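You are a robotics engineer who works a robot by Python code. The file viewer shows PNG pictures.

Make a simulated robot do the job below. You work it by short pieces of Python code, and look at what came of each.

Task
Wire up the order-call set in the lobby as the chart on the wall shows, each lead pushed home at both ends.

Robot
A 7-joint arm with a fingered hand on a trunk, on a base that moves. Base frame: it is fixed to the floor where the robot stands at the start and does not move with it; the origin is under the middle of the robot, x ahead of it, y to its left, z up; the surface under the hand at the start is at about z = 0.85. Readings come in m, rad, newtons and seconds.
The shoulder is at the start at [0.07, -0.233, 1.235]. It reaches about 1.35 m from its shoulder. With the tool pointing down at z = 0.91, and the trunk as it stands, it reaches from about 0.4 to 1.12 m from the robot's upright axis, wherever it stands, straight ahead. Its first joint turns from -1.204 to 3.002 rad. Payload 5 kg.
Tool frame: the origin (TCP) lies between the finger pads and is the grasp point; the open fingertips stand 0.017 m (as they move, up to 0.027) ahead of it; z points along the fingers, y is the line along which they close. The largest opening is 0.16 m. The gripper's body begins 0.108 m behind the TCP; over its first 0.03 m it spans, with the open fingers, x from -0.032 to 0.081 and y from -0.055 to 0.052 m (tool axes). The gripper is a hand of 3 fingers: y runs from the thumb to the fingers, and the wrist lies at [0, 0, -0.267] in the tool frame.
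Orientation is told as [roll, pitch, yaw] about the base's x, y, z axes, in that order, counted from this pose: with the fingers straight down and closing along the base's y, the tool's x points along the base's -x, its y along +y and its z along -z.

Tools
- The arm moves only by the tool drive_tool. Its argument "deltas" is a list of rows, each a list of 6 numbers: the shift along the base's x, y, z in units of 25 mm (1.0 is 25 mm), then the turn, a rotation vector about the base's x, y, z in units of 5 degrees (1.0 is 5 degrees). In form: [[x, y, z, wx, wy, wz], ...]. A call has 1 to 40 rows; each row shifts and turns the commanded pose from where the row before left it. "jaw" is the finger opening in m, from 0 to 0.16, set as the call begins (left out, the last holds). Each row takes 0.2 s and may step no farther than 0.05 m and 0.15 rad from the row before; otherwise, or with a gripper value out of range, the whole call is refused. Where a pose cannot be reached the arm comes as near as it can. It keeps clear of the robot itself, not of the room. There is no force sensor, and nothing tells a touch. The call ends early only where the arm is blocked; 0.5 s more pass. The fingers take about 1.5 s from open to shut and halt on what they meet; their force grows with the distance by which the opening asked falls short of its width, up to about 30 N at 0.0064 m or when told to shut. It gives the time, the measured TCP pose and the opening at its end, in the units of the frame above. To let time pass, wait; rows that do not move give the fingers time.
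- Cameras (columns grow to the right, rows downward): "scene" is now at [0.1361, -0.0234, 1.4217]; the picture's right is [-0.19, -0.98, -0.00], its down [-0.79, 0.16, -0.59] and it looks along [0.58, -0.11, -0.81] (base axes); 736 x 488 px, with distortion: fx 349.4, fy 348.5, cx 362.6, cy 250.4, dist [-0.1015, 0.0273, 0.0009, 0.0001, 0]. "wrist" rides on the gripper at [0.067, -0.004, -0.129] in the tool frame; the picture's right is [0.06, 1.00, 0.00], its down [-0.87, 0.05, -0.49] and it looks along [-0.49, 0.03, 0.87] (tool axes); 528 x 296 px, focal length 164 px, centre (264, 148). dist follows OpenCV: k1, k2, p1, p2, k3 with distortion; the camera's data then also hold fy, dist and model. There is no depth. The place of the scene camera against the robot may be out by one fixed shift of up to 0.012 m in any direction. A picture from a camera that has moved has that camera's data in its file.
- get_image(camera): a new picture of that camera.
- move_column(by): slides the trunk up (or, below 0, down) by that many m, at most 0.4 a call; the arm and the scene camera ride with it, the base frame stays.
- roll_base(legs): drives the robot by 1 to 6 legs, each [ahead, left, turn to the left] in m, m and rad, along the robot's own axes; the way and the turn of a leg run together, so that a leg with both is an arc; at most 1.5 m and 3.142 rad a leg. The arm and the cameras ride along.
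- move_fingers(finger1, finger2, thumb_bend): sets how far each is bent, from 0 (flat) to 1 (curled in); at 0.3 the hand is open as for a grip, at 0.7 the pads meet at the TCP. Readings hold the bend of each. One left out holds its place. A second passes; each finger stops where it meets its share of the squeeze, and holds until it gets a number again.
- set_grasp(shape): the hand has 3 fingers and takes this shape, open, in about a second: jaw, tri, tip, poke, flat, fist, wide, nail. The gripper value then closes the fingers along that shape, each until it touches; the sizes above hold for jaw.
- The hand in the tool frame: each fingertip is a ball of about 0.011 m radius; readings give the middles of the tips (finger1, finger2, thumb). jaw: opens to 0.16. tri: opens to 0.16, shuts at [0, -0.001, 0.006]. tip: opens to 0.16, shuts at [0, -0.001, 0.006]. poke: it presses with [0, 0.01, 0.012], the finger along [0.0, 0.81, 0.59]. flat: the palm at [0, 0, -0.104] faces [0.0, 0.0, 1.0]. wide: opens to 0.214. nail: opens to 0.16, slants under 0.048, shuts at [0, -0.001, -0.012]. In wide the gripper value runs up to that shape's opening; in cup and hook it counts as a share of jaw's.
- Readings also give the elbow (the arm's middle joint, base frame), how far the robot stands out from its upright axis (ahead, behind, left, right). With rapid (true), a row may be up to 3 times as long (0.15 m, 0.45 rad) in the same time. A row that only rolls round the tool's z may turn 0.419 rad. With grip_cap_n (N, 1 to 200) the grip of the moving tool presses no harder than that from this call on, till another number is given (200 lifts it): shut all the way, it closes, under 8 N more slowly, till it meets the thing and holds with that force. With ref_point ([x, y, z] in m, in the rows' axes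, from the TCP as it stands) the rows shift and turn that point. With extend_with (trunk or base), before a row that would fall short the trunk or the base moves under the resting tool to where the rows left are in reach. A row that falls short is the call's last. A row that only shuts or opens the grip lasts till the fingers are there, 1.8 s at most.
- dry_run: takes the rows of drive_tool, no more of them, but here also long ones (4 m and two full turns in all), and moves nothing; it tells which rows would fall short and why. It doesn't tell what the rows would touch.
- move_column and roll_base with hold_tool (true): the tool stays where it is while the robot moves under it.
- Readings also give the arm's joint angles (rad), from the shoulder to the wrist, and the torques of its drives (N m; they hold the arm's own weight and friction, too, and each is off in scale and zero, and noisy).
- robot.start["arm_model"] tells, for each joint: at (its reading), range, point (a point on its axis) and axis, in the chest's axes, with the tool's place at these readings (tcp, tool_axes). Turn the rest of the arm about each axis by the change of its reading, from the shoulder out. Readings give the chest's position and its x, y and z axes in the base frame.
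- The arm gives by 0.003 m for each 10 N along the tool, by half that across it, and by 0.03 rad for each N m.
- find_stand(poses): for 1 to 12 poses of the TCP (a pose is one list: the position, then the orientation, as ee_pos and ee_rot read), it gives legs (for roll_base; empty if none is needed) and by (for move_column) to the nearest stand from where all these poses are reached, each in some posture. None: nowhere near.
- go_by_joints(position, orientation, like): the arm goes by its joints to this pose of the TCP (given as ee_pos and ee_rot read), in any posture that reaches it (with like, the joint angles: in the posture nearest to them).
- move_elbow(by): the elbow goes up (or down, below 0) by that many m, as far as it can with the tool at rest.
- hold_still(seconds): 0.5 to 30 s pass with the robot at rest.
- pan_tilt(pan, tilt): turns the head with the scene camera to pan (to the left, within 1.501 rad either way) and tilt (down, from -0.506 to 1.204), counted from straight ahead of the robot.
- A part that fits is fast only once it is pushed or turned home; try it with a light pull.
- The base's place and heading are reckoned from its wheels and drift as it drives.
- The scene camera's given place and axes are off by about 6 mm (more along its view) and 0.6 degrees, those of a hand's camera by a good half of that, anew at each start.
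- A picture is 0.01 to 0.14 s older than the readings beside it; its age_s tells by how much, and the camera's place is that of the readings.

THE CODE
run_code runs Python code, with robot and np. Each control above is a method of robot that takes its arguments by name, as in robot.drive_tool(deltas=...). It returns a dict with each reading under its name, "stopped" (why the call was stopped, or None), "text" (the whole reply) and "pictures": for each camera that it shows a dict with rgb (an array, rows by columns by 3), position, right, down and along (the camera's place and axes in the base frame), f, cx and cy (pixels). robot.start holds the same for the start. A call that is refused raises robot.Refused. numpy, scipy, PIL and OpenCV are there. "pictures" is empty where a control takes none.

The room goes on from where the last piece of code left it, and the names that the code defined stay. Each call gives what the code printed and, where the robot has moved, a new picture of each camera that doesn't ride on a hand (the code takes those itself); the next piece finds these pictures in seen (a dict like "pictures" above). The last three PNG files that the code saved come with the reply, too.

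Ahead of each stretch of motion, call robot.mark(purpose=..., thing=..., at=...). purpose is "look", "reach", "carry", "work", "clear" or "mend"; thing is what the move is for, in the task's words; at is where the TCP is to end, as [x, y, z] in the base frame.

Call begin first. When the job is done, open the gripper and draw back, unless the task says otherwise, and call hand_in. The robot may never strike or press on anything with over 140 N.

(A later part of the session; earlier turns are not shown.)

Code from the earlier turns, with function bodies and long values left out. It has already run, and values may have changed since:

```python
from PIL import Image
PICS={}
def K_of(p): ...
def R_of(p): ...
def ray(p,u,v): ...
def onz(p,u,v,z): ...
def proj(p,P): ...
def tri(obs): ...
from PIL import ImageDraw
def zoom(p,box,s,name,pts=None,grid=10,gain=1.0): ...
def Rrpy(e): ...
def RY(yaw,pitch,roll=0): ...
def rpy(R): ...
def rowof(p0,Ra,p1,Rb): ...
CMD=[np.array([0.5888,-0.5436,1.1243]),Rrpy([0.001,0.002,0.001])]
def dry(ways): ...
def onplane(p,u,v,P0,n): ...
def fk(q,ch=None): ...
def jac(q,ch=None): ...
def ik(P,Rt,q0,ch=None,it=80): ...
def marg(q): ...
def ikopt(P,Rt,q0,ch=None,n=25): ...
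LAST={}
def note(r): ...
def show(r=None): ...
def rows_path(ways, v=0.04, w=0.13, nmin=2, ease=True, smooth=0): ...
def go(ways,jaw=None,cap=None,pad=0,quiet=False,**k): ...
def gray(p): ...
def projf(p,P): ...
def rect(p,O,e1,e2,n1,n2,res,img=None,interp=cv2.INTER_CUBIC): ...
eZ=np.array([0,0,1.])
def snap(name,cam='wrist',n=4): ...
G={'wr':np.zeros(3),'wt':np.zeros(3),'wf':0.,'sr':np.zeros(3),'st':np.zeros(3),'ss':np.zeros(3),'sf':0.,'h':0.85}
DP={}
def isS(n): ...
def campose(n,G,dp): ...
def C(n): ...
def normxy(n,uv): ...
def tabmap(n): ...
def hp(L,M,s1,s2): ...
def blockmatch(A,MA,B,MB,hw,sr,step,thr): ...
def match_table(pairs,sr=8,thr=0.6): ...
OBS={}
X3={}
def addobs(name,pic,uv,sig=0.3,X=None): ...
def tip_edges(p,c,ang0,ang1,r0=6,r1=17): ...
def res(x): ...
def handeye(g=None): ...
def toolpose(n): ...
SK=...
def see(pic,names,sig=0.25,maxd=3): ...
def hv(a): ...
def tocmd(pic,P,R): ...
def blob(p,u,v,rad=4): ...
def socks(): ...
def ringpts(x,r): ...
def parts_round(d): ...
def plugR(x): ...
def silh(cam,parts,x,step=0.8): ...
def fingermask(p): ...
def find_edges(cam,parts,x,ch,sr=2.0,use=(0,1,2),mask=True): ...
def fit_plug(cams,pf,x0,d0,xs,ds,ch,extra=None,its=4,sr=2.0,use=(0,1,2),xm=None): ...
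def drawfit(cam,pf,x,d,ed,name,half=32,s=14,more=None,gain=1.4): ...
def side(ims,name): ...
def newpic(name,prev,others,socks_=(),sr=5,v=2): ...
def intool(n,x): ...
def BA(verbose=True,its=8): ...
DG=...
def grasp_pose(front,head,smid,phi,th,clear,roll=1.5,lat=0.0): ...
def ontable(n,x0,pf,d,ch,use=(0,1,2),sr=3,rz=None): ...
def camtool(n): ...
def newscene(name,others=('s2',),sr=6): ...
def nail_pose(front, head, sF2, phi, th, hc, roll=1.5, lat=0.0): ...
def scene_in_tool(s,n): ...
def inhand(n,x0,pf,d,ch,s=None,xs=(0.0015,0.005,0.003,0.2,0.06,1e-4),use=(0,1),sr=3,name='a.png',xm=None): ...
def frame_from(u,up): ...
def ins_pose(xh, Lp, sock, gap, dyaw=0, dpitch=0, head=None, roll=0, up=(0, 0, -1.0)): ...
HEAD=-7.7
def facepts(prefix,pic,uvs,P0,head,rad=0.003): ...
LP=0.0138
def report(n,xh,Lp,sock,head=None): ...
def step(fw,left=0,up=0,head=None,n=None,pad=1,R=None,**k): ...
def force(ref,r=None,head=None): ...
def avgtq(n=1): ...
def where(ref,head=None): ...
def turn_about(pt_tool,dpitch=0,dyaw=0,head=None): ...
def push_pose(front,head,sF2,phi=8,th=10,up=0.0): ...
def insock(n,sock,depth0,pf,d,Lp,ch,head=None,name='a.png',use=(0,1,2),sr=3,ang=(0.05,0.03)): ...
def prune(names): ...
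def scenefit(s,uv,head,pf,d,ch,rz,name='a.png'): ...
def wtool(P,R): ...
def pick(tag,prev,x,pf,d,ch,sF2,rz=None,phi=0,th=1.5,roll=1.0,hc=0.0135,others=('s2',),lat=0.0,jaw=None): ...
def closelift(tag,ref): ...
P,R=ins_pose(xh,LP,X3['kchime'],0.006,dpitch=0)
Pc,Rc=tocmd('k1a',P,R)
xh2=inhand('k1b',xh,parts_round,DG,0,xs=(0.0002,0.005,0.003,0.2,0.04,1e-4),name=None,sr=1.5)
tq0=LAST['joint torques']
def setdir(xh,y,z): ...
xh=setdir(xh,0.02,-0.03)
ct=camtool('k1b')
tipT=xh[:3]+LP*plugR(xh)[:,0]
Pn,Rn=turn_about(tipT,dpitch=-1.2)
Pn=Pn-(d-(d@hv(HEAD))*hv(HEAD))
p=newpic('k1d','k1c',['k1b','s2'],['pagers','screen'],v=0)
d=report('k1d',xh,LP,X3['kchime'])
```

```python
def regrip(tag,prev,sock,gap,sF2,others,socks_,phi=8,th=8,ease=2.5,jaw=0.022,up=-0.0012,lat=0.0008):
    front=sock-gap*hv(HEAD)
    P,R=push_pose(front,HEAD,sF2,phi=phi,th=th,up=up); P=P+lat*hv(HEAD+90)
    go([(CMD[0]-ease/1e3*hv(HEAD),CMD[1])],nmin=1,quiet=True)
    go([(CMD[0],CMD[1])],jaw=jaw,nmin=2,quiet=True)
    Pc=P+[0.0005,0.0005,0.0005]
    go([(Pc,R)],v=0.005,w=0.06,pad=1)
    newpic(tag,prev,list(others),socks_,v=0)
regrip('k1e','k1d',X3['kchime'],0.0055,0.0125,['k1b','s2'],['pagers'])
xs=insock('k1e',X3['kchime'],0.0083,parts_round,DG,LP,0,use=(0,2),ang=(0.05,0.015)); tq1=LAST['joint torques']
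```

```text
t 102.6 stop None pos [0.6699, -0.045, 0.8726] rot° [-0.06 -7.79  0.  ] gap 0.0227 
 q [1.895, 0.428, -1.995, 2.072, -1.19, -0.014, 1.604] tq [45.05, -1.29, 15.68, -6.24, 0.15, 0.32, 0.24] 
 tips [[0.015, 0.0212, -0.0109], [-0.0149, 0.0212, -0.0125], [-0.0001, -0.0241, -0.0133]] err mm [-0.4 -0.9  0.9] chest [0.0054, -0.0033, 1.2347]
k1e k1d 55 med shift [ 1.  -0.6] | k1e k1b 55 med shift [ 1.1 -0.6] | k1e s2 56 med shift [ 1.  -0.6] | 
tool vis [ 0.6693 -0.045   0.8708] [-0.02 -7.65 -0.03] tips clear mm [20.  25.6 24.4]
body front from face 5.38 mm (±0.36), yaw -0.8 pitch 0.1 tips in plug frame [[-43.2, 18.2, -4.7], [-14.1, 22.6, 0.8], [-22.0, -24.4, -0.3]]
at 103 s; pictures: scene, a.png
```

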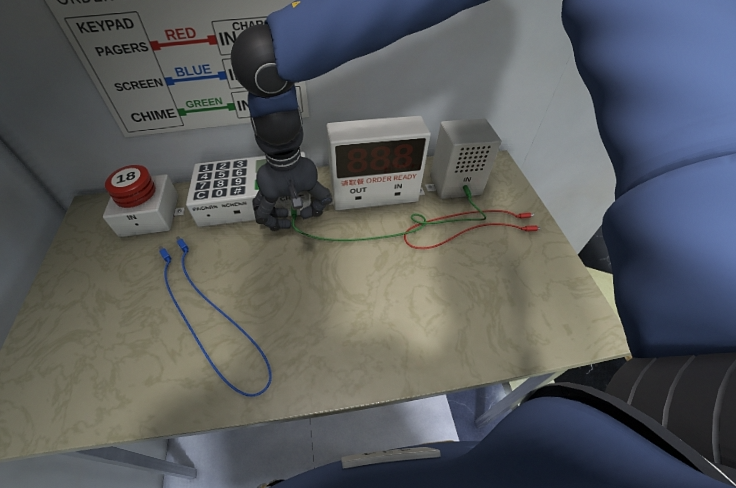

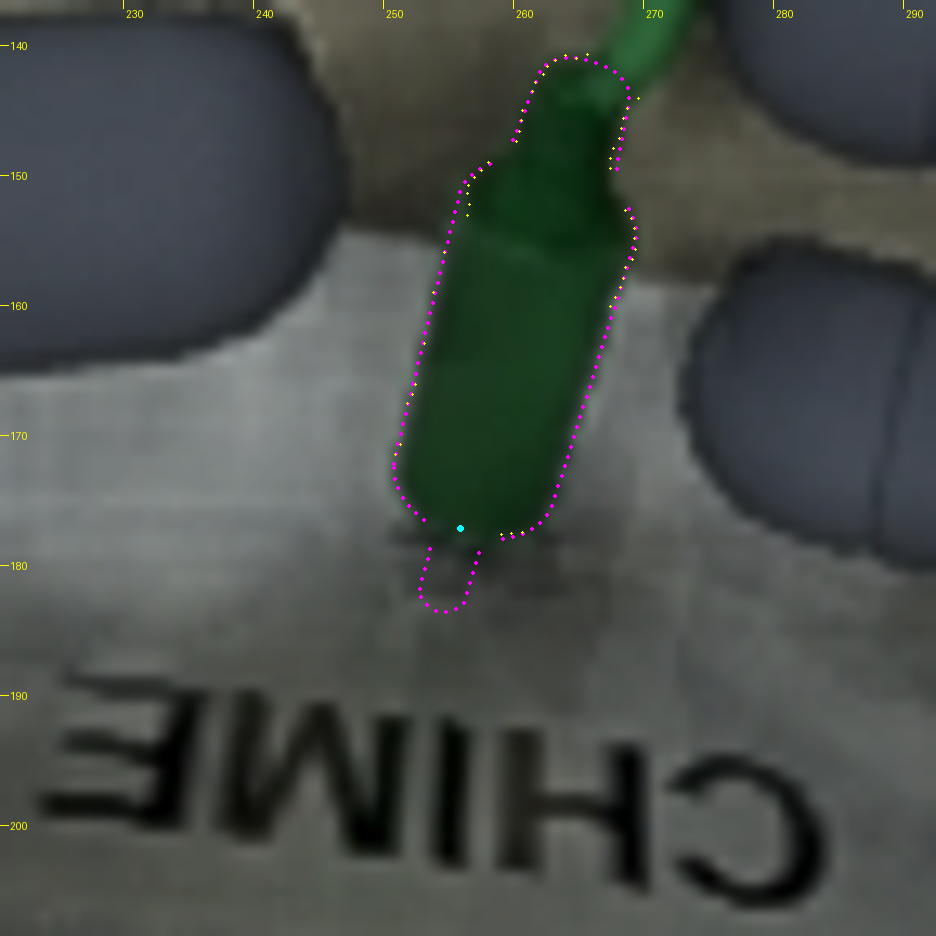

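```python
go([(CMD[0]+0.0026*hv(HEAD+90)+0.001*hv(HEAD)+0.0004*eZ,CMD[1])],nmin=1,quiet=True)
go([(CMD[0],CMD[1])],jaw=0.0,cap=30,nmin=2); force(tq1)
p=newpic('k1f','k1e',['k1b','s2'],['pagers'],v=0)
xs=insock('k1f',X3['kchime'],0.0084,parts_round,DG,LP,0,use=(0,2),ang=(0.05,0.015),name='b.png'); xh_b=intool('k1f',xs)
step(9.5,0,0,n=4); force(tq1)
p=newpic('k1g','k1f',['k1e','s2'],['pagers'],v=0)
report('k1g',xh_b,LP,X3['kchime'])
drawfit(camtool('k1g'),parts_round,xh_b,DG,None,'a.png',half=36,s=13,more=proj(C('k1g'),[X3['kchime']]))
```

```text
t 104.9 stop None pos [0.67, -0.0428, 0.8733] rot° [ 0.06 -7.79  0.  ] gap 0.0032 
 q [1.895, 0.424, -1.993, 2.068, -1.192, -0.012, 1.607] tq [45.38, -0.36, 15.27, -5.65, -0.15, -0.17, 0.2] 
 tips [[0.0145, 0.0082, -0.0117], [-0.0149, 0.0105, -0.0118], [0.0, -0.0193, -0.0137]] err mm [-1.7 -1.2  1.2] chest [0.0053, -0.0033, 1.2347]
hand pushes: forward 1.4 left -0.6 up -0.3 N
k1f k1e 58 med shift [-0.2 -0. ] | k1f k1b 54 med shift [-0.2 -0.1] | k1f s2 55 med shift [-0.2 -0.1] | 
tool vis [ 0.6697 -0.0429  0.8711] [ 0.03 -7.62 -0.05] tips clear mm [21.2 25.2 25.1]
body front from face 4.60 mm (±0.45), yaw 2.4 pitch 0.1 tips in plug frame [[-41.0, 10.4, -3.5], [-12.2, 15.4, 0.4], [-24.5, -15.7, 0.3]]
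t 106.2 stop None pos [0.6756, -0.0432, 0.8721] rot° [-0.06 -7.85  0.06] gap 0.0024 
 q [1.892, 0.424, -1.993, 2.054, -1.192, -0.01, 1.592] tq [51.72, 3.33, 15.53, -14.1, -0.88, -3.39, 0.09] 
 tips [[0.0145, 0.0082, -0.0117], [-0.0149, 0.0105, -0.0118], [0.0001, -0.017, -0.0143]] err mm [-5.5 -0.3 -0. ] chest [0.0044, -0.0032, 1.2334]
hand pushes: forward 14.3 left -1.0 up 1.3 N
k1g k1f 57 med shift [-2.1  1. ] | k1g k1e 49 med shift [-2.1  1. ] | k1g s2 57 med shift [-2.1  0.9] | 
tool vis [ 0.6756 -0.043   0.8709] [ 0.01 -7.71  0.03] tips clear mm [20.9 24.9 25.4]
tip rel socket: in 15.04 left 0.84 up -0.20 mm; yaw 2.4 pitch 0.2
at 106 s; pictures: scene, b.png, a.png
```

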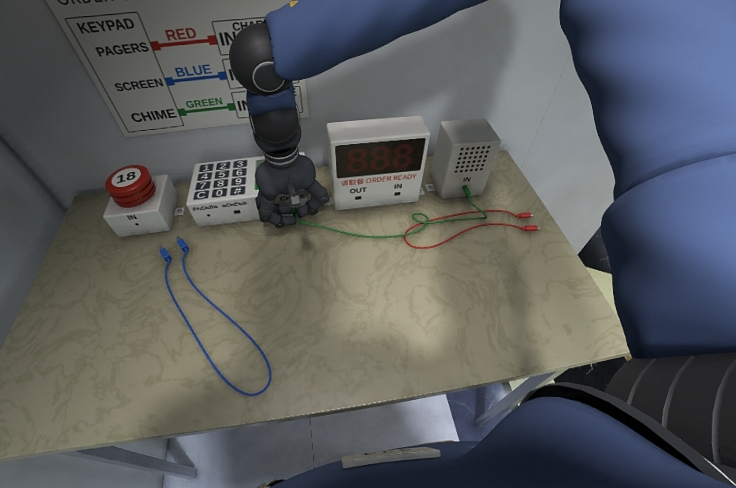

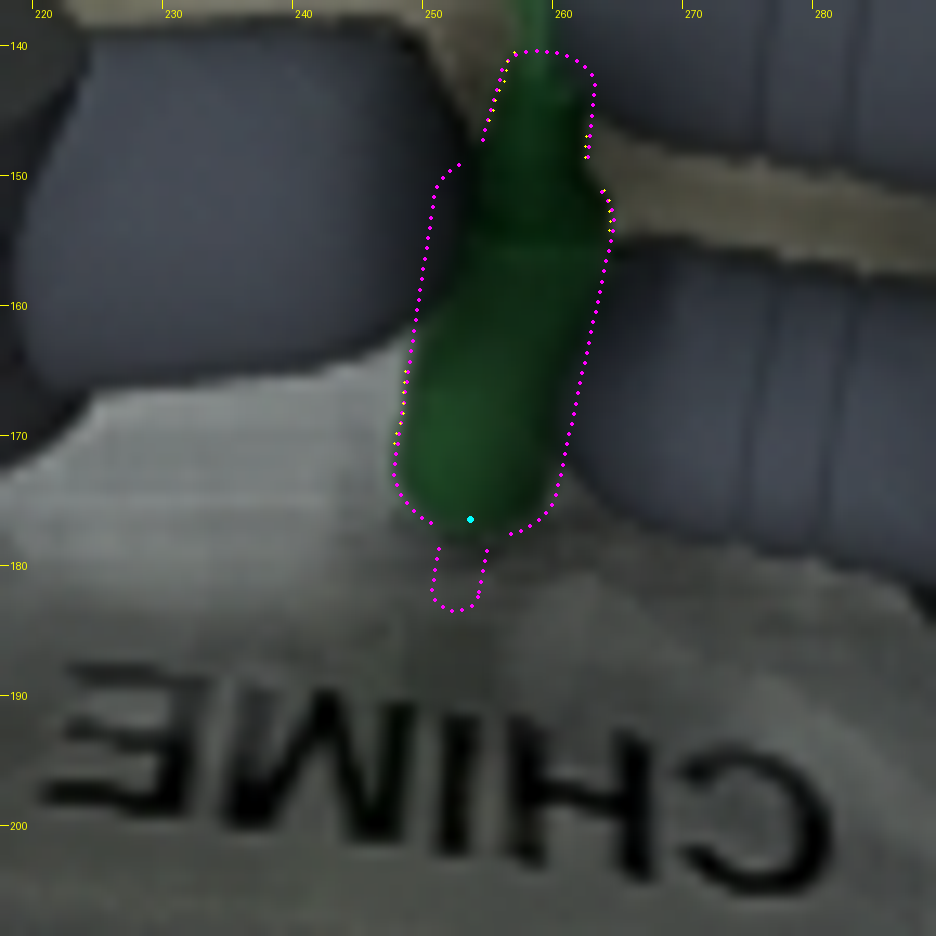

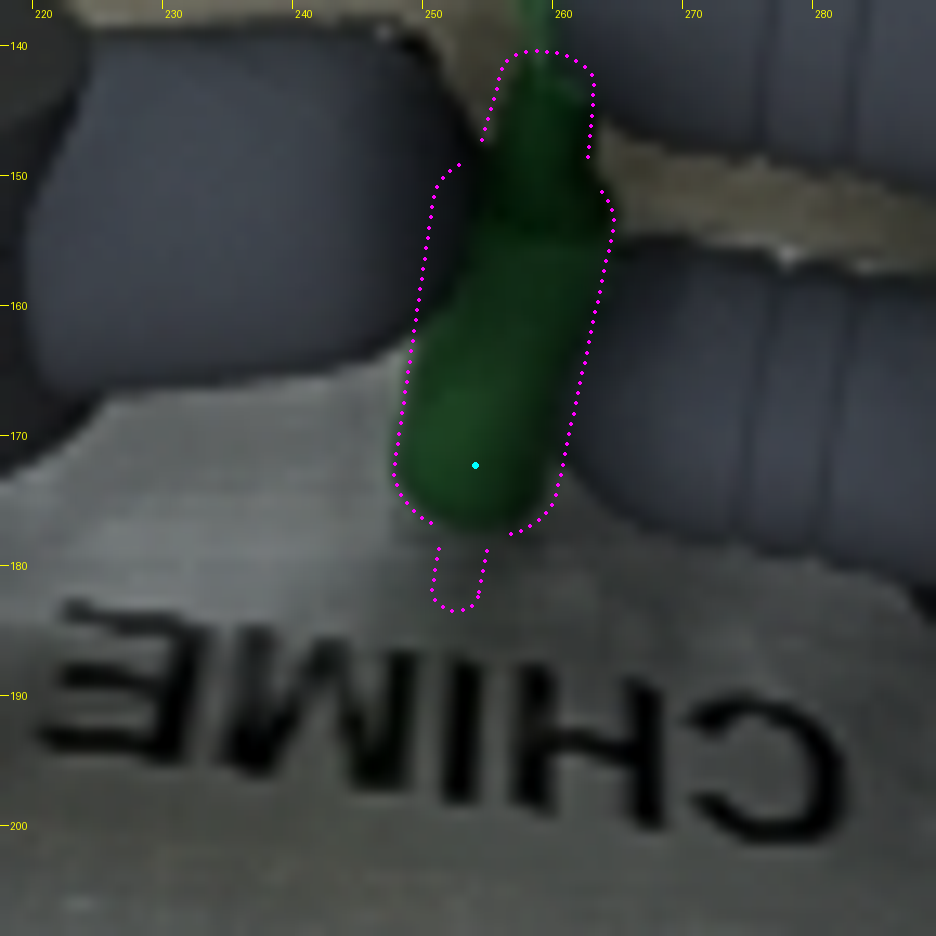

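```python
def seat(tag,prev,sock,xh_b,Lp,press,back,others,socks_,jaw=0.024):
    step(press,0,0,n=2,quiet=True); force(tq1)
    newpic(tag+'p',prev,list(others),socks_,v=0); report(tag+'p',xh_b,Lp,sock)
    step(-back,0,0,n=3,quiet=True); force(tq1)
    newpic(tag+'q',prev,list(others),socks_,v=0); report(tag+'q',xh_b,Lp,sock)
seat('k1','k1g',X3['kchime'],xh_b,LP,2.5,7.2,['k1e'],['pagers'])
robot.mark(purpose='clear',thing='green lead plug',at=list(CMD[0]-0.03*hv(HEAD)+[0,0,0.06]))
go([(CMD[0],CMD[1])],jaw=0.026,nmin=2,quiet=True)
p=newpic('k1r','k1g',['k1e','s2'],['pagers'],v=0)
xs=insock('k1r',X3['kchime'],LP,parts_round,DG,LP,0,use=(0,2),ang=(0.03,0.01))
zoom(PICS['k1a'],(430,100,528,190),12,'b.png',gain=1.3)
zoom(PICS['k1b'],(450,95,528,175),12,'c.png',gain=1.3)
```

```text
hand pushes: forward 21.3 left 0.5 up 1.0 N
k1p k1g 66 med shift [0.  0.1] | k1p k1e 47 med shift [0. 0.] | 
tool vis [ 0.676  -0.0429  0.8709] [-0.01 -7.82  0.  ] tips clear mm [20.9 25.2 25.4]
tip rel socket: in 15.37 left 0.97 up -0.08 mm; yaw 2.4 pitch 0.3
hand pushes: forward 1.3 left -2.5 up 0.4 N
k1q k1g 67 med shift [ 0.1 -0.1] | k1q k1e 49 med shift [ 0.1 -0.1] | 
tool vis [ 0.6754 -0.0429  0.8708] [ 0.02 -7.76  0.02] tips clear mm [20.4 25.4 25.2]
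tip rel socket: in 14.76 left 0.86 up -0.23 mm; yaw 2.4 pitch 0.3
k1r k1g 53 med shift [ 0.5 -2.4] | k1r k1e 51 med shift [ 0.6 -2.3] | k1r s2 55 med shift [ 0.6 -2.4] | 
tool vis [ 0.6752 -0.0437  0.8715] [ 0.04 -7.63 -0.  ] tips clear mm [21.5 25.9 24.9]
body front from face -0.67 mm (±0.26), yaw 0.1 pitch -0.1 tips in plug frame [[-44.2, 23.0, -3.4], [-13.9, 27.5, 1.1], [-22.5, -23.7, 0.1]]
at 109 s; pictures: scene, a.png, b.png, c.png
```

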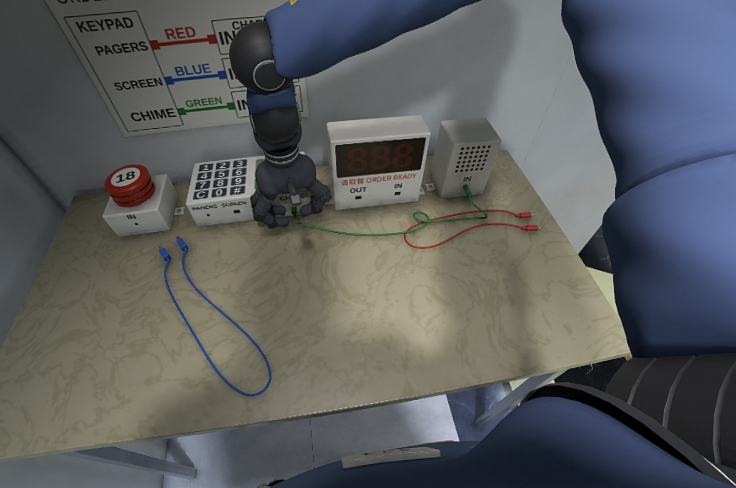

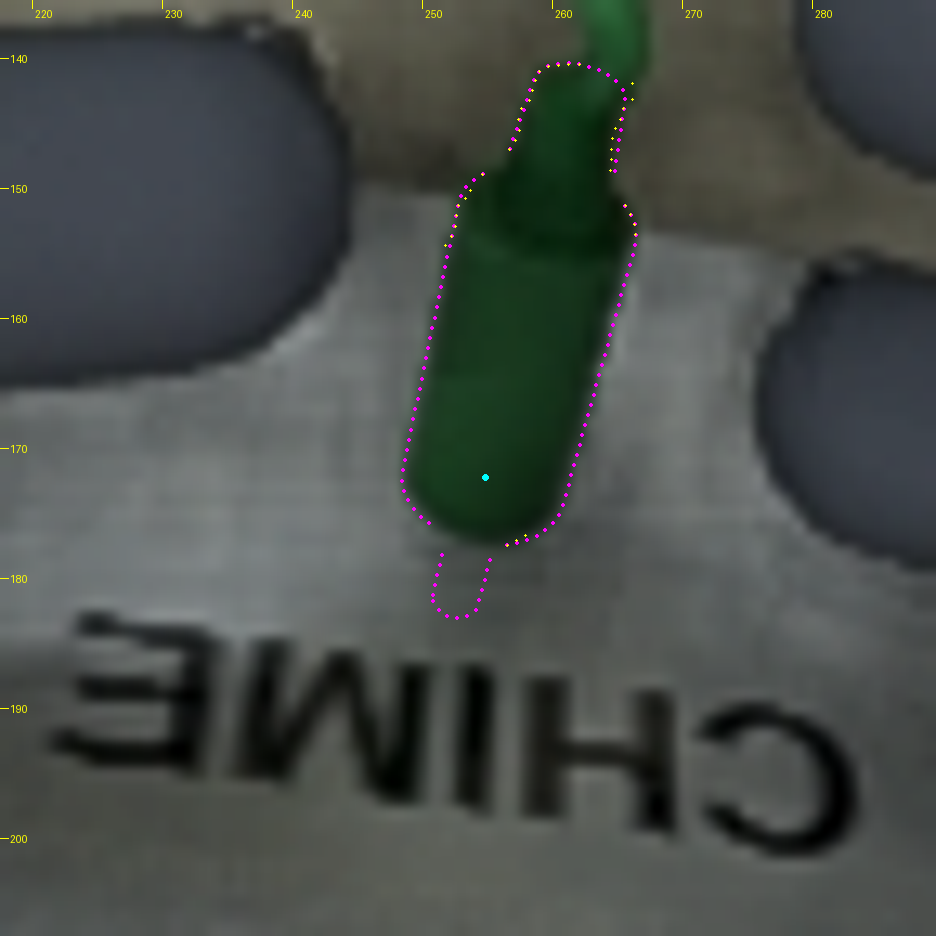

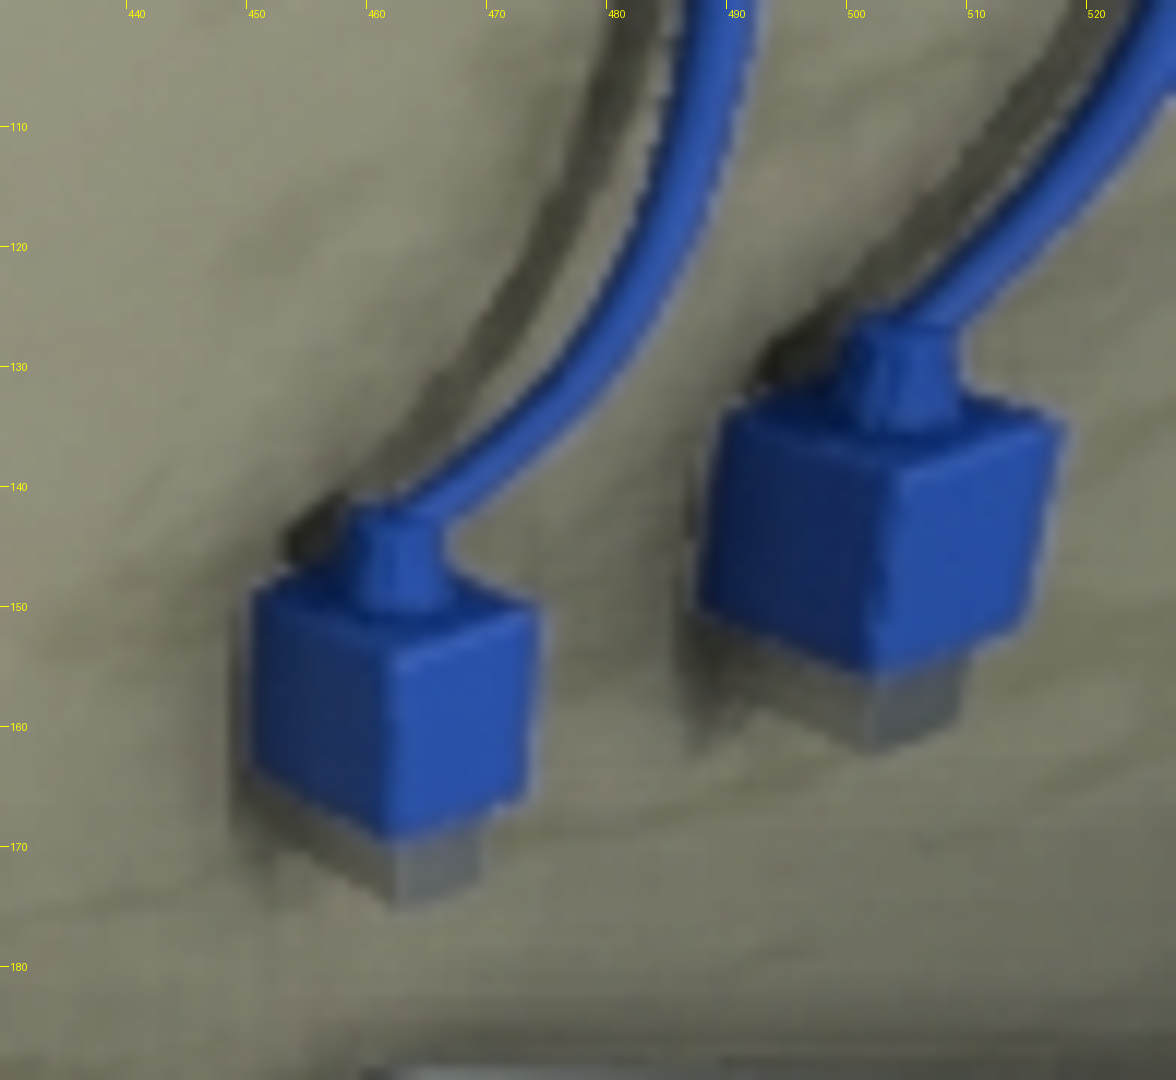

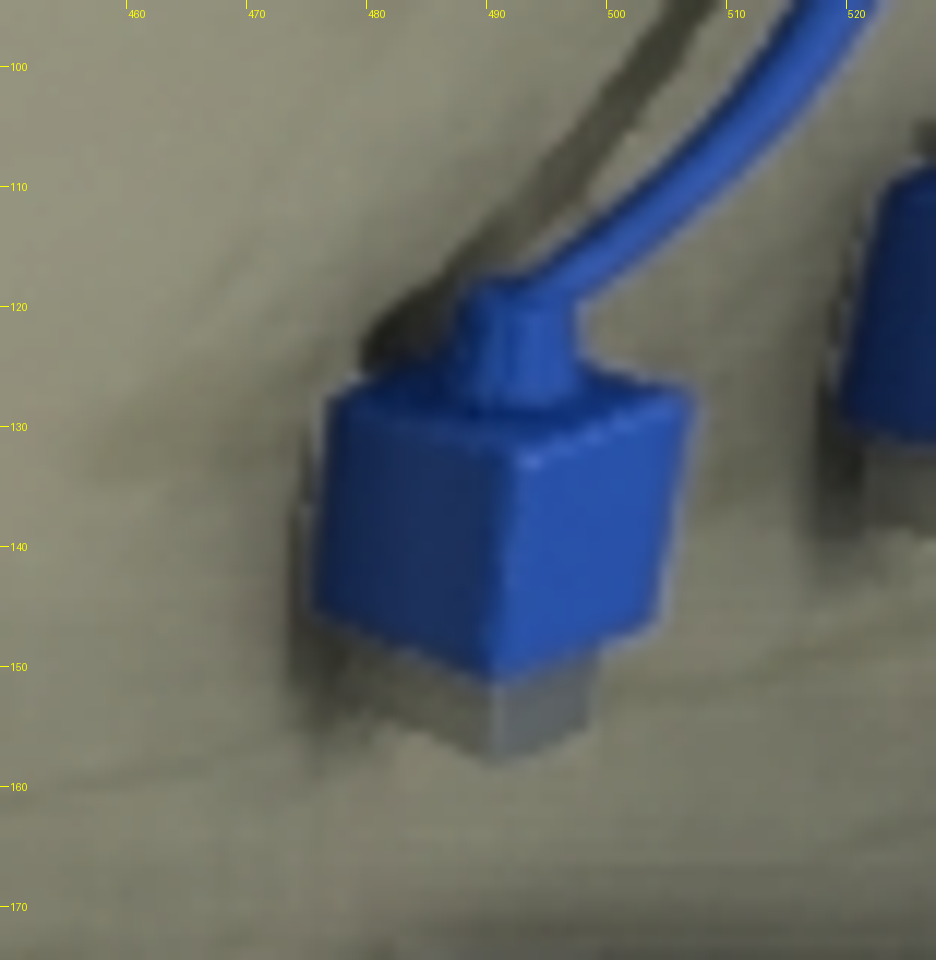

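```python
prune(['k1c','k1d','k1f','k1g','k1p','k1q','k1r','g2d','g2f','s16'])
def facerect(n,sock,w=0.05,h=0.04,res=0.0001):
    O=sock+w/2*hv(HEAD+90)+h/2*eZ
    im=rect(C(n),O,-hv(HEAD+90),-eZ,int(w/res),int(h/res),res)
    im=Image.fromarray(im); d=ImageDraw.Draw(im)
    for k in range(-20,21,5):
        d.line([w/res/2+k*1e-3/res,0,w/res/2+k*1e-3/res,10],fill=(255,255,0)); d.line([0,h/res/2+k*1e-3/res,10,h/res/2+k*1e-3/res],fill=(255,255,0))
    d.text((15,15),n,fill=(255,0,0)); return im
ims=[facerect('g1c',X3['kscreen']),facerect('c1b',X3['screen']),facerect('k1a',X3['screen']),facerect('k1b',X3['sout'])]
side(ims,'a.png')
def boxpts(x0,x1,w,h): return np.array([[x,y,z] for x in(x0,x1) for y in(-w/2,w/2) for z in(-h/2,h/2)])
def parts_box(d):
    w,h,Lb,wp,hp_,Lp,rr,Lr=d
    return [boxpts(0,-Lb,w,h),boxpts(0,Lp,wp,hp_),np.vstack([ringpts(-Lb,rr*1.15),ringpts(-Lb-Lr,rr*0.95)])]
for n in ['k1a','k1b']:
    c=C(n)
top=tri([(C('k1a'),462.3,169.5),(C('k1b'),490,151.3),(C('g1l'),3.5,193.5)][:2]); print(top,G['h'])
print(onz(C('k1a'),450.3,163.5,G['h']),onz(C('k1b'),475.5,145,G['h']),onz(C('k1b'),476.5,128,G['h']))
zoom(PICS['g1l'],(0,170,70,230),14,'b.png',gain=1.4)
zoom(PICS['g1c'],(50,185,115,235),14,'c.png',gain=1.4)
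```

```text
(array([0.6961, 0.2051, 0.8599]), [array([-0.1, -0.1]), array([0.1, 0.1])]) 0.8487204367511147
[0.6945 0.2009 0.8487] [0.6938 0.2007 0.8487] [0.6721 0.1906 0.8487]
at 109 s; pictures: a.png, b.png, c.png
```

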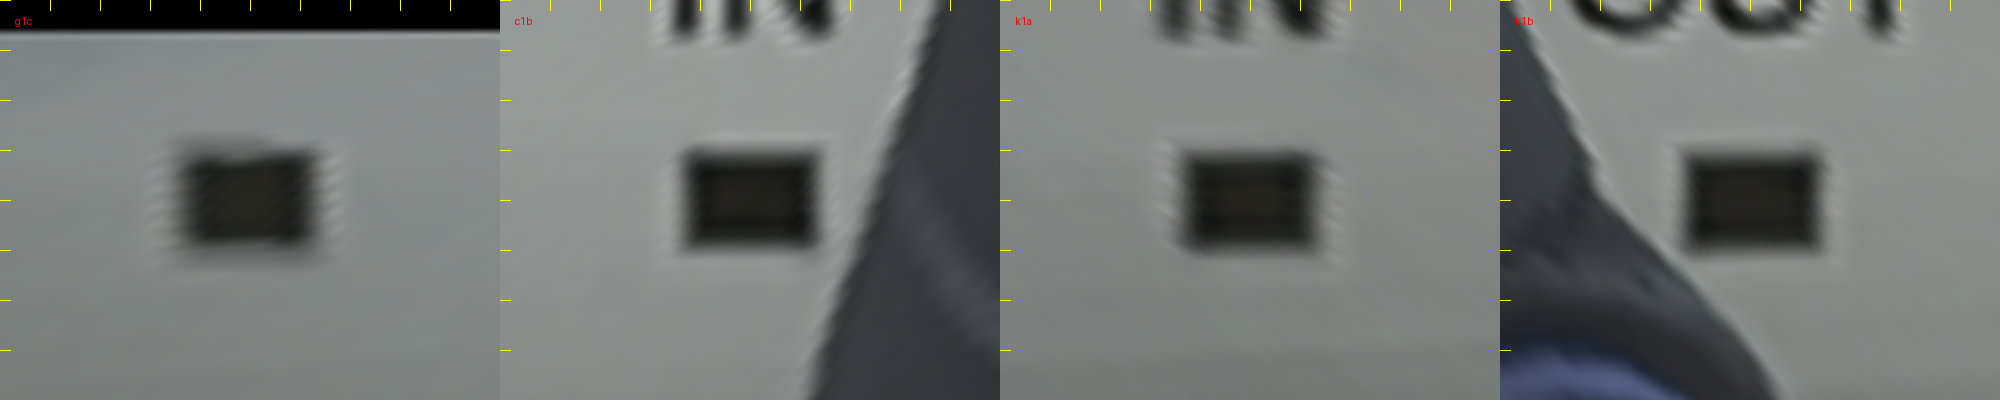

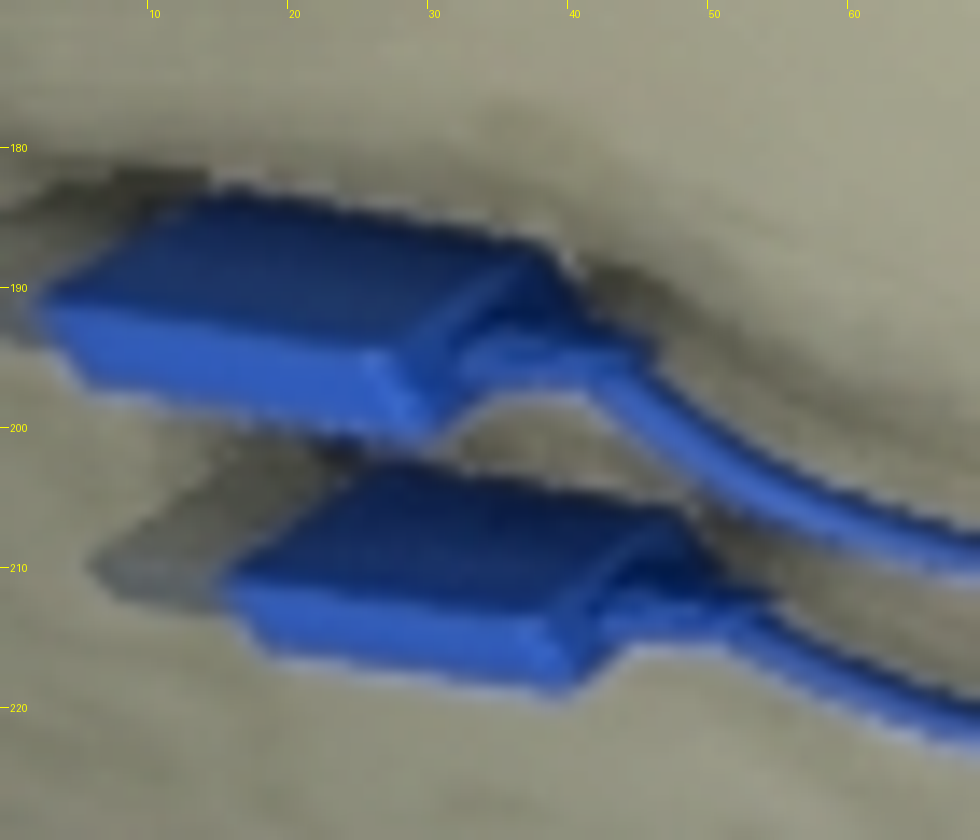

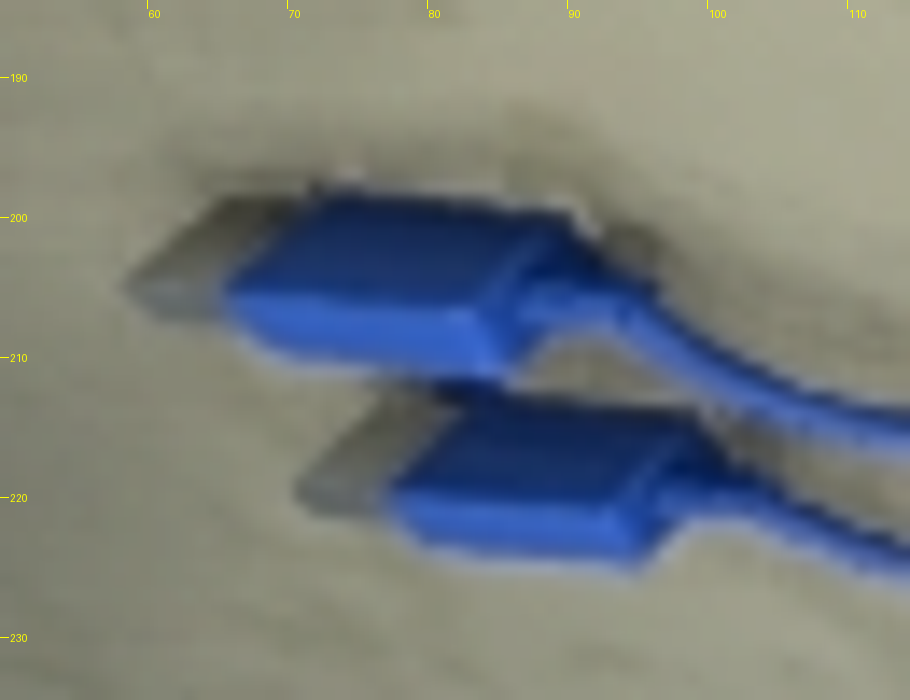

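```python
cams=[C(n) for n in ['k1a','k1b','g1l','g1c','g1a']]
d0=[0.014,0.018,0.026,0.008,0.012,0.011,0.0032,0.011]
hb=24.5; f0=np.array([0.694,0.2008,G['h']+0.009])+0.007*hv(hb+90)
xb2,DB,ED,sd=fit_plug(cams,parts_box,[*f0,np.radians(hb),0,0],d0,[0.005]*3+[0.1,0.01,0.01],[0.003,0.003,0.003,1e-5,1e-5,1e-5,0.001,0.002],0,extra=lambda z:[(z[2]-G['h']-z[7]/2)/0.0003],its=7,sr=3.5,use=(0,2))
print(xb2[:3],np.degrees(xb2[3:]),DB*1e3,sd*1e3)
side([drawfit(c,parts_box,xb2,DB,e,None,half=32,s=9) for c,e in list(zip(cams,ED))[:3]],'a.png')
side([drawfit(c,parts_box,xb2,DB,e,None,half=22,s=13) for c,e in list(zip(cams,ED))[3:]+[(C('s0'),None)]],'b.png')
```

```text
[0.6915 0.206  0.8559] [23.7855  0.0011 -0.1706] [11.8226 13.9107 24.5118  8.     12.     11.      2.9914 10.4628] [ 0.2484  0.3085  0.177  10.212   7.8963  9.5467  0.1881  0.1577  0.3252  0.01    0.01    0.01    0.0804  0.2013]
at 109 s; pictures: a.png, b.png
```

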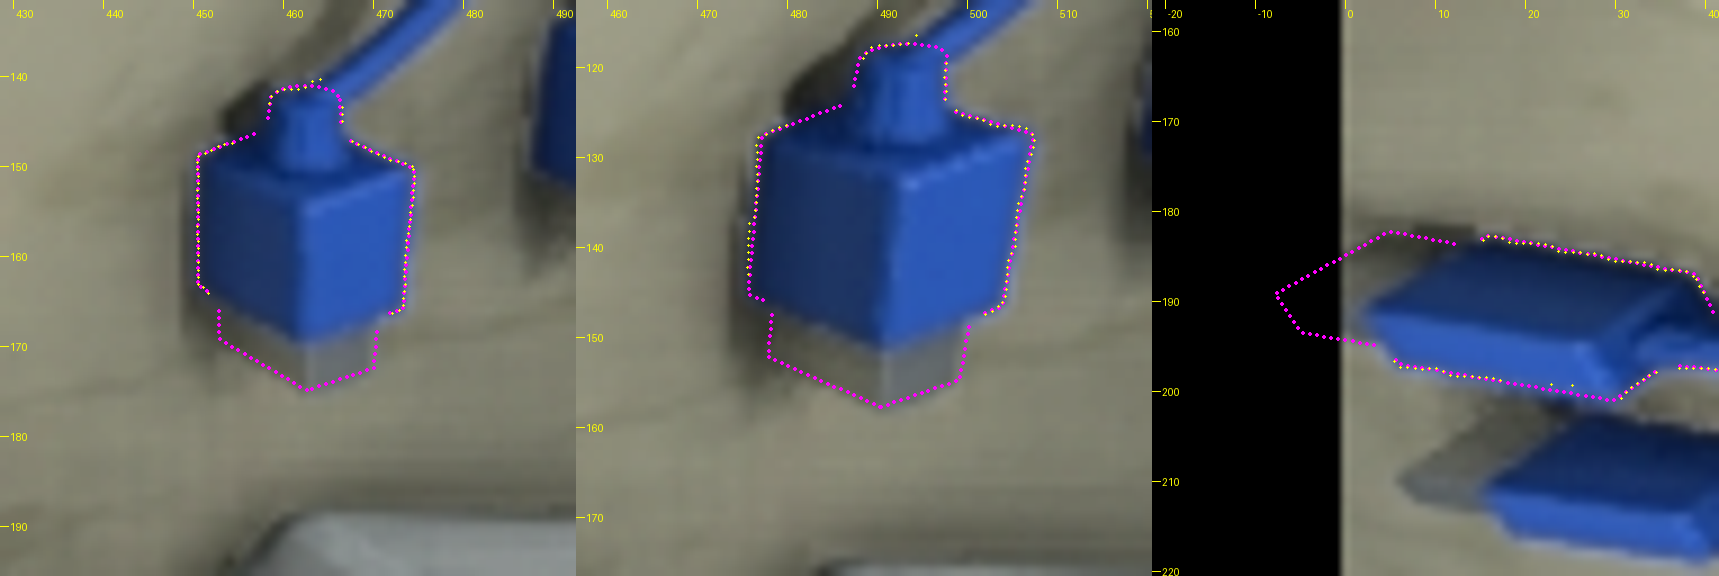

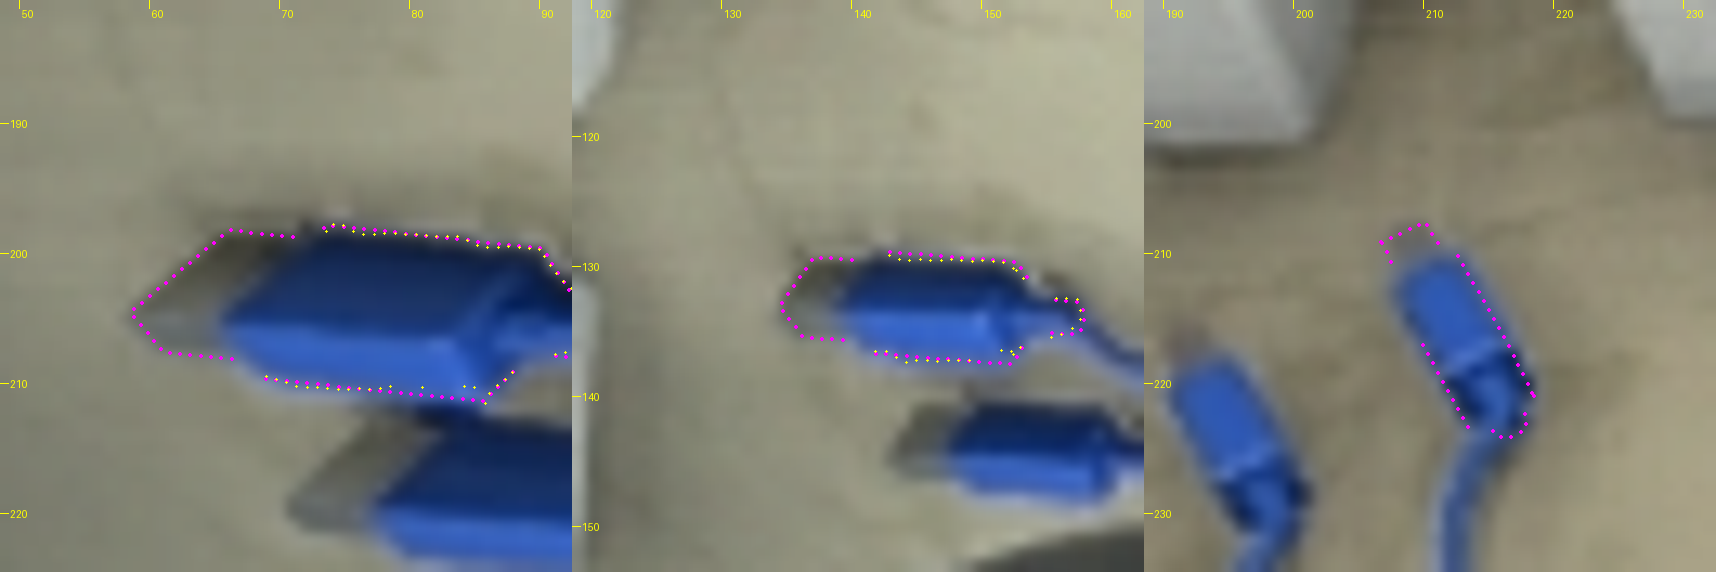

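```python
ct=camtool('g1l')
for nm,uv,x_ in [('th mid',(142,160.5),0.014),('th dist',(201,140),0.013),('F1 mid',(383,156),0.029),('F1 dist',(324,131),0.028),('th mid outer',(114.5,172),0.012),('F1 mid outer',(407,164),0.027)]:
    print(nm,onplane(ct,*uv,np.array([x_,0,0]),np.array([1.,0,0])))
c=C('s0'); nH=hv(HEAD); lH=hv(HEAD+90)
for nm,uv,P0 in [('kp top L',(219.5,177),X3['pagers']),('kp top R',(340.3,171.5),X3['kchime']),('ch top R',(191,180.5),X3['charger']),('ch top L',(139.5,183),X3['charger']),('scr top',(366,127),X3['sout']),('scr topR',(467.5,124),X3['screen'])]:
    P=onplane(c,*uv,P0,nH); print(nm,'n',round(P@nH,4),'L',round(P@lH,4),'h',round(P[2]-G['h'],4))
for n in SK: print(n,round(X3[n]@nH,4),round(X3[n]@lH,4),round(X3[n][2]-G['h'],4))
print('b2',xb2[:3]@nH,xb2[:3]@lH)
DB=np.array([0.012,0.014,0.0247,0.008,0.012,0.011,0.003,0.0105]); DBf=np.array([0.014,0.012,0.0247,0.012,0.008,0.011,0.003,0.0105])
f0=xb2[:3]+0.04*hv(hb+90)
xb1,_,ED,sd=fit_plug([C(n) for n in ['k1a','g1l','g1c']],parts_box,[*f0,np.radians(hb),0,0],DB,[0.005]*3+[0.1,0.003,0.003],[1e-5]*8,0,extra=lambda z:[(z[2]-G['h']-0.007)/0.0002],its=7,sr=3.5,use=(0,2)); print(xb1[:3],np.degrees(xb1[3]),xb1[:3]@nH,xb1[:3]@lH)
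side([drawfit(C(n),parts_box,xb1,DB,e,None,half=26,s=10) for n,e in zip(['k1a','g1l','g1c'],ED)],'a.png')
```

```text
th mid [ 0.014  -0.0697 -0.0545]
th dist [ 0.013  -0.0467 -0.023 ]
F1 mid [ 0.029   0.0635 -0.0586]
F1 dist [ 0.028   0.0421 -0.0263]
th mid outer [ 0.012  -0.0789 -0.0634]
F1 mid outer [ 0.027   0.0751 -0.0621]
kp top L n 0.6985 L 0.2641 h 0.0751
kp top R n 0.6986 L 0.0069 h 0.0755
ch top R n 0.7021 L 0.3303 h 0.0662
ch top L n 0.7021 L 0.4454 h 0.0675
scr top n 0.6986 L -0.046 h 0.1845
scr topR n 0.6987 L -0.2411 h 0.1876
charger 0.7021 0.3901 0.0322
pagers 0.6985 0.2308 0.0359
kscreen 0.6986 0.1689 0.0359
mic 0.6985 0.1068 0.036
kchime 0.6986 0.045 0.0358
sout 0.6986 -0.0986 0.0361
screen 0.6987 -0.1887 0.0361
chime 0.6992 -0.3517 0.0356
b2 0.6576487484155907 0.29677737386564546
[0.6754 0.243  0.8557] 23.572713735716146 0.6368044579882571 0.3312696953399237
at 109 s; pictures: a.png
```

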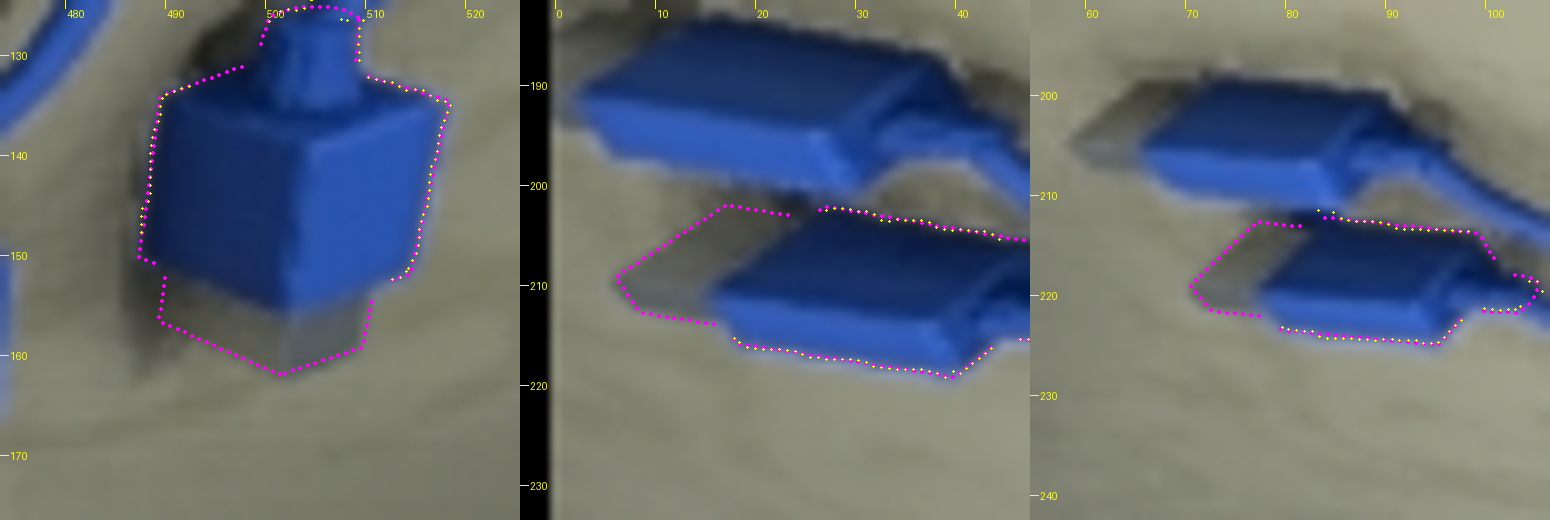

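```python
nH=hv(HEAD); lH=hv(HEAD+90)
BOXES={'keypad':(0.007,0.264,0.076),'charger':(0.329,0.447,0.068),'screen':(-0.241,-0.046,0.188),'chime':(-0.404,-0.299,0.162),'pagers':(0.345,0.435,0.13)}
def handsph(g):
    S_=[]
    for x_,sg,o in[(0,-1,0.001),(0.015,1,0),(-0.015,1,0)]:
        ch=[(g/2+0.011+o,-0.0125,0.011),(g/2+0.034+o,-0.024,0.0135),(g*0.37+0.058+2*o,-0.056,0.0155),(0.035,-0.106,0.015)]
        for a,b in zip(ch,ch[1:]):
            for t in(0,.33,.66): y,z,r=np.array(a)*(1-t)+np.array(b)*t; S_.append((x_,sg*y,z,r))
    for x_ in(-0.018,0.018):
        for y in(-0.038,0,0.038):
            for z in(-0.12,-0.15): S_.append((x_,y,z,0.016))
    S_+=[(0,0,-0.19,0.036),(0,0,-0.25,0.05),(0.067,-0.004,-0.129,0.018)]
    return np.array(S_)
def clear(P,R,g):
    s=handsph(g); W=s[:,:3]@R.T+P; out=[]
    for nm,(l0,l1,h) in BOXES.items():
        n0=0.6986+(0.012 if nm=='pagers' else 0)
        d=np.linalg.norm(np.c_[np.maximum(n0-W@nH,0),np.maximum(np.maximum(l0-W@lH,W@lH-l1),0),np.maximum(W[:,2]-G['h']-h,0)],axis=1)-s[:,3]
        out.append((round(d.min()*1e3,1),nm,np.round(s[d.argmin(),:3]*1e3).tolist()))
    return min(out)
def tip_pose(x,yaw,g,lat,zn,s=0.013,side_=1):
    # front finger's nail edge 'lat' to the left of the plug's middle, 'zn' over the table, 's' behind the body's front
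    hd_=np.degrees(x[3]); R=RY(yaw,0,0); N=np.array([-0.015,g/2+0.0105-0.006,-0.012+0.014])
    T=x[:3]-s*hv(hd_)+lat*hv(hd_+90); T[2]=G['h']+zn
    return T-R@N,R
YT=14
for lat in(0.009,-0.010): print(clear(*tip_pose(xb2,YT,0.02,lat,0.012),0.02))
P,R=nail_pose(xb2[:3]-0.013*hv(hb+90),23.8,0.008,-4,2,0.0135); print('grasp',clear(P,R,0.02))
P,R=tip_pose(xb2,YT,0.02,0.009,0.036); Pc,Rc=wtool(P,R)
ways=[(CMD[0]-0.012*nH+[0,0,0.035],CMD[1]),(CMD[0]-0.04*nH+0.06*lH+[0,0,0.06],RY(4,3)),(Pc-0.01*nH-0.03*lH+[0,0,0.035],Rc),(Pc,Rc)]
dry(ways)
robot.mark(purpose='reach',thing='blue lead plug',at=list(Pc-[0,0,0.025]))
go(ways,v=0.028,smooth=2,pad=1,jaw=0.02)
p=snap('b2a'); DP['b2a']=DP['k1a'].copy(); match_table([('b2a',n) for n in ['k1a','s0','s2']],sr=6); BA(1)
xb2,ed=ontable('b2a',xb2,parts_box,DB,0,rz=0.007,use=(0,2))
drawfit(C('b2a'),parts_box,xb2,DB,ed,'b.png',half=50,s=9,gain=1.4)
zoom(p,(0,0,528,296),3,'w.png',grid=50,gain=1.2,pts=proj(C('b2a'),[X3[n] for n in SK]))
```

```text
(np.float64(24.9), 'keypad', [0.0, -67.0, -56.0])
(np.float64(15.0), 'keypad', [0.0, -67.0, -56.0])
grasp (np.float64(8.4), 'keypad', [0.0, -67.0, -56.0])
every row is in reach
fingertips at the last pose, as now bent (base frame): [[0.644, 0.211, 0.9], [0.673, 0.218, 0.9], [0.67, 0.166, 0.901]]
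t 112.3 stop None pos [0.664, 0.1924, 0.8874] rot° [-0.11  0.11 13.69] gap 0.0198 
 q [1.873, 0.023, -1.909, 1.726, -1.201, 0.244, 1.457] tq [48.62, 4.75, 16.69, -6.85, 0.24, 0.57, 0.19] 
 tips [[0.0154, 0.0203, -0.0123], [-0.0149, 0.0197, -0.0121], [0.0002, -0.0218, -0.0129]] err mm [-0.9  1.1 -0.3] chest [0.0059, -0.0023, 1.2341]
b2a k1a 15 med shift [1.7 0.9] | b2a s0 108 med shift [1.5 1.1] | b2a s2 106 med shift [1.5 1. ] | 
wr° [ 0.03  0.27 -0.29] wt mm [ 1.1 -1.4 -5.8] wf 0.0024 sf -0.0011 h 0.8487 ± 0.0021 touch []
match med 0.17 big obs {}
   b2a [ 0.16  0.06 -0.06] [-0.7 -0.5 -1. ]
plug [0.6924 0.2052 0.8557] 22.6 tips in plug frame mm [[-44.7, 20.5, 43.3], [-14.9, 15.2, 43.0], [-36.2, -23.5, 43.8]]
at 112 s; pictures: scene, b.png, w.png
```

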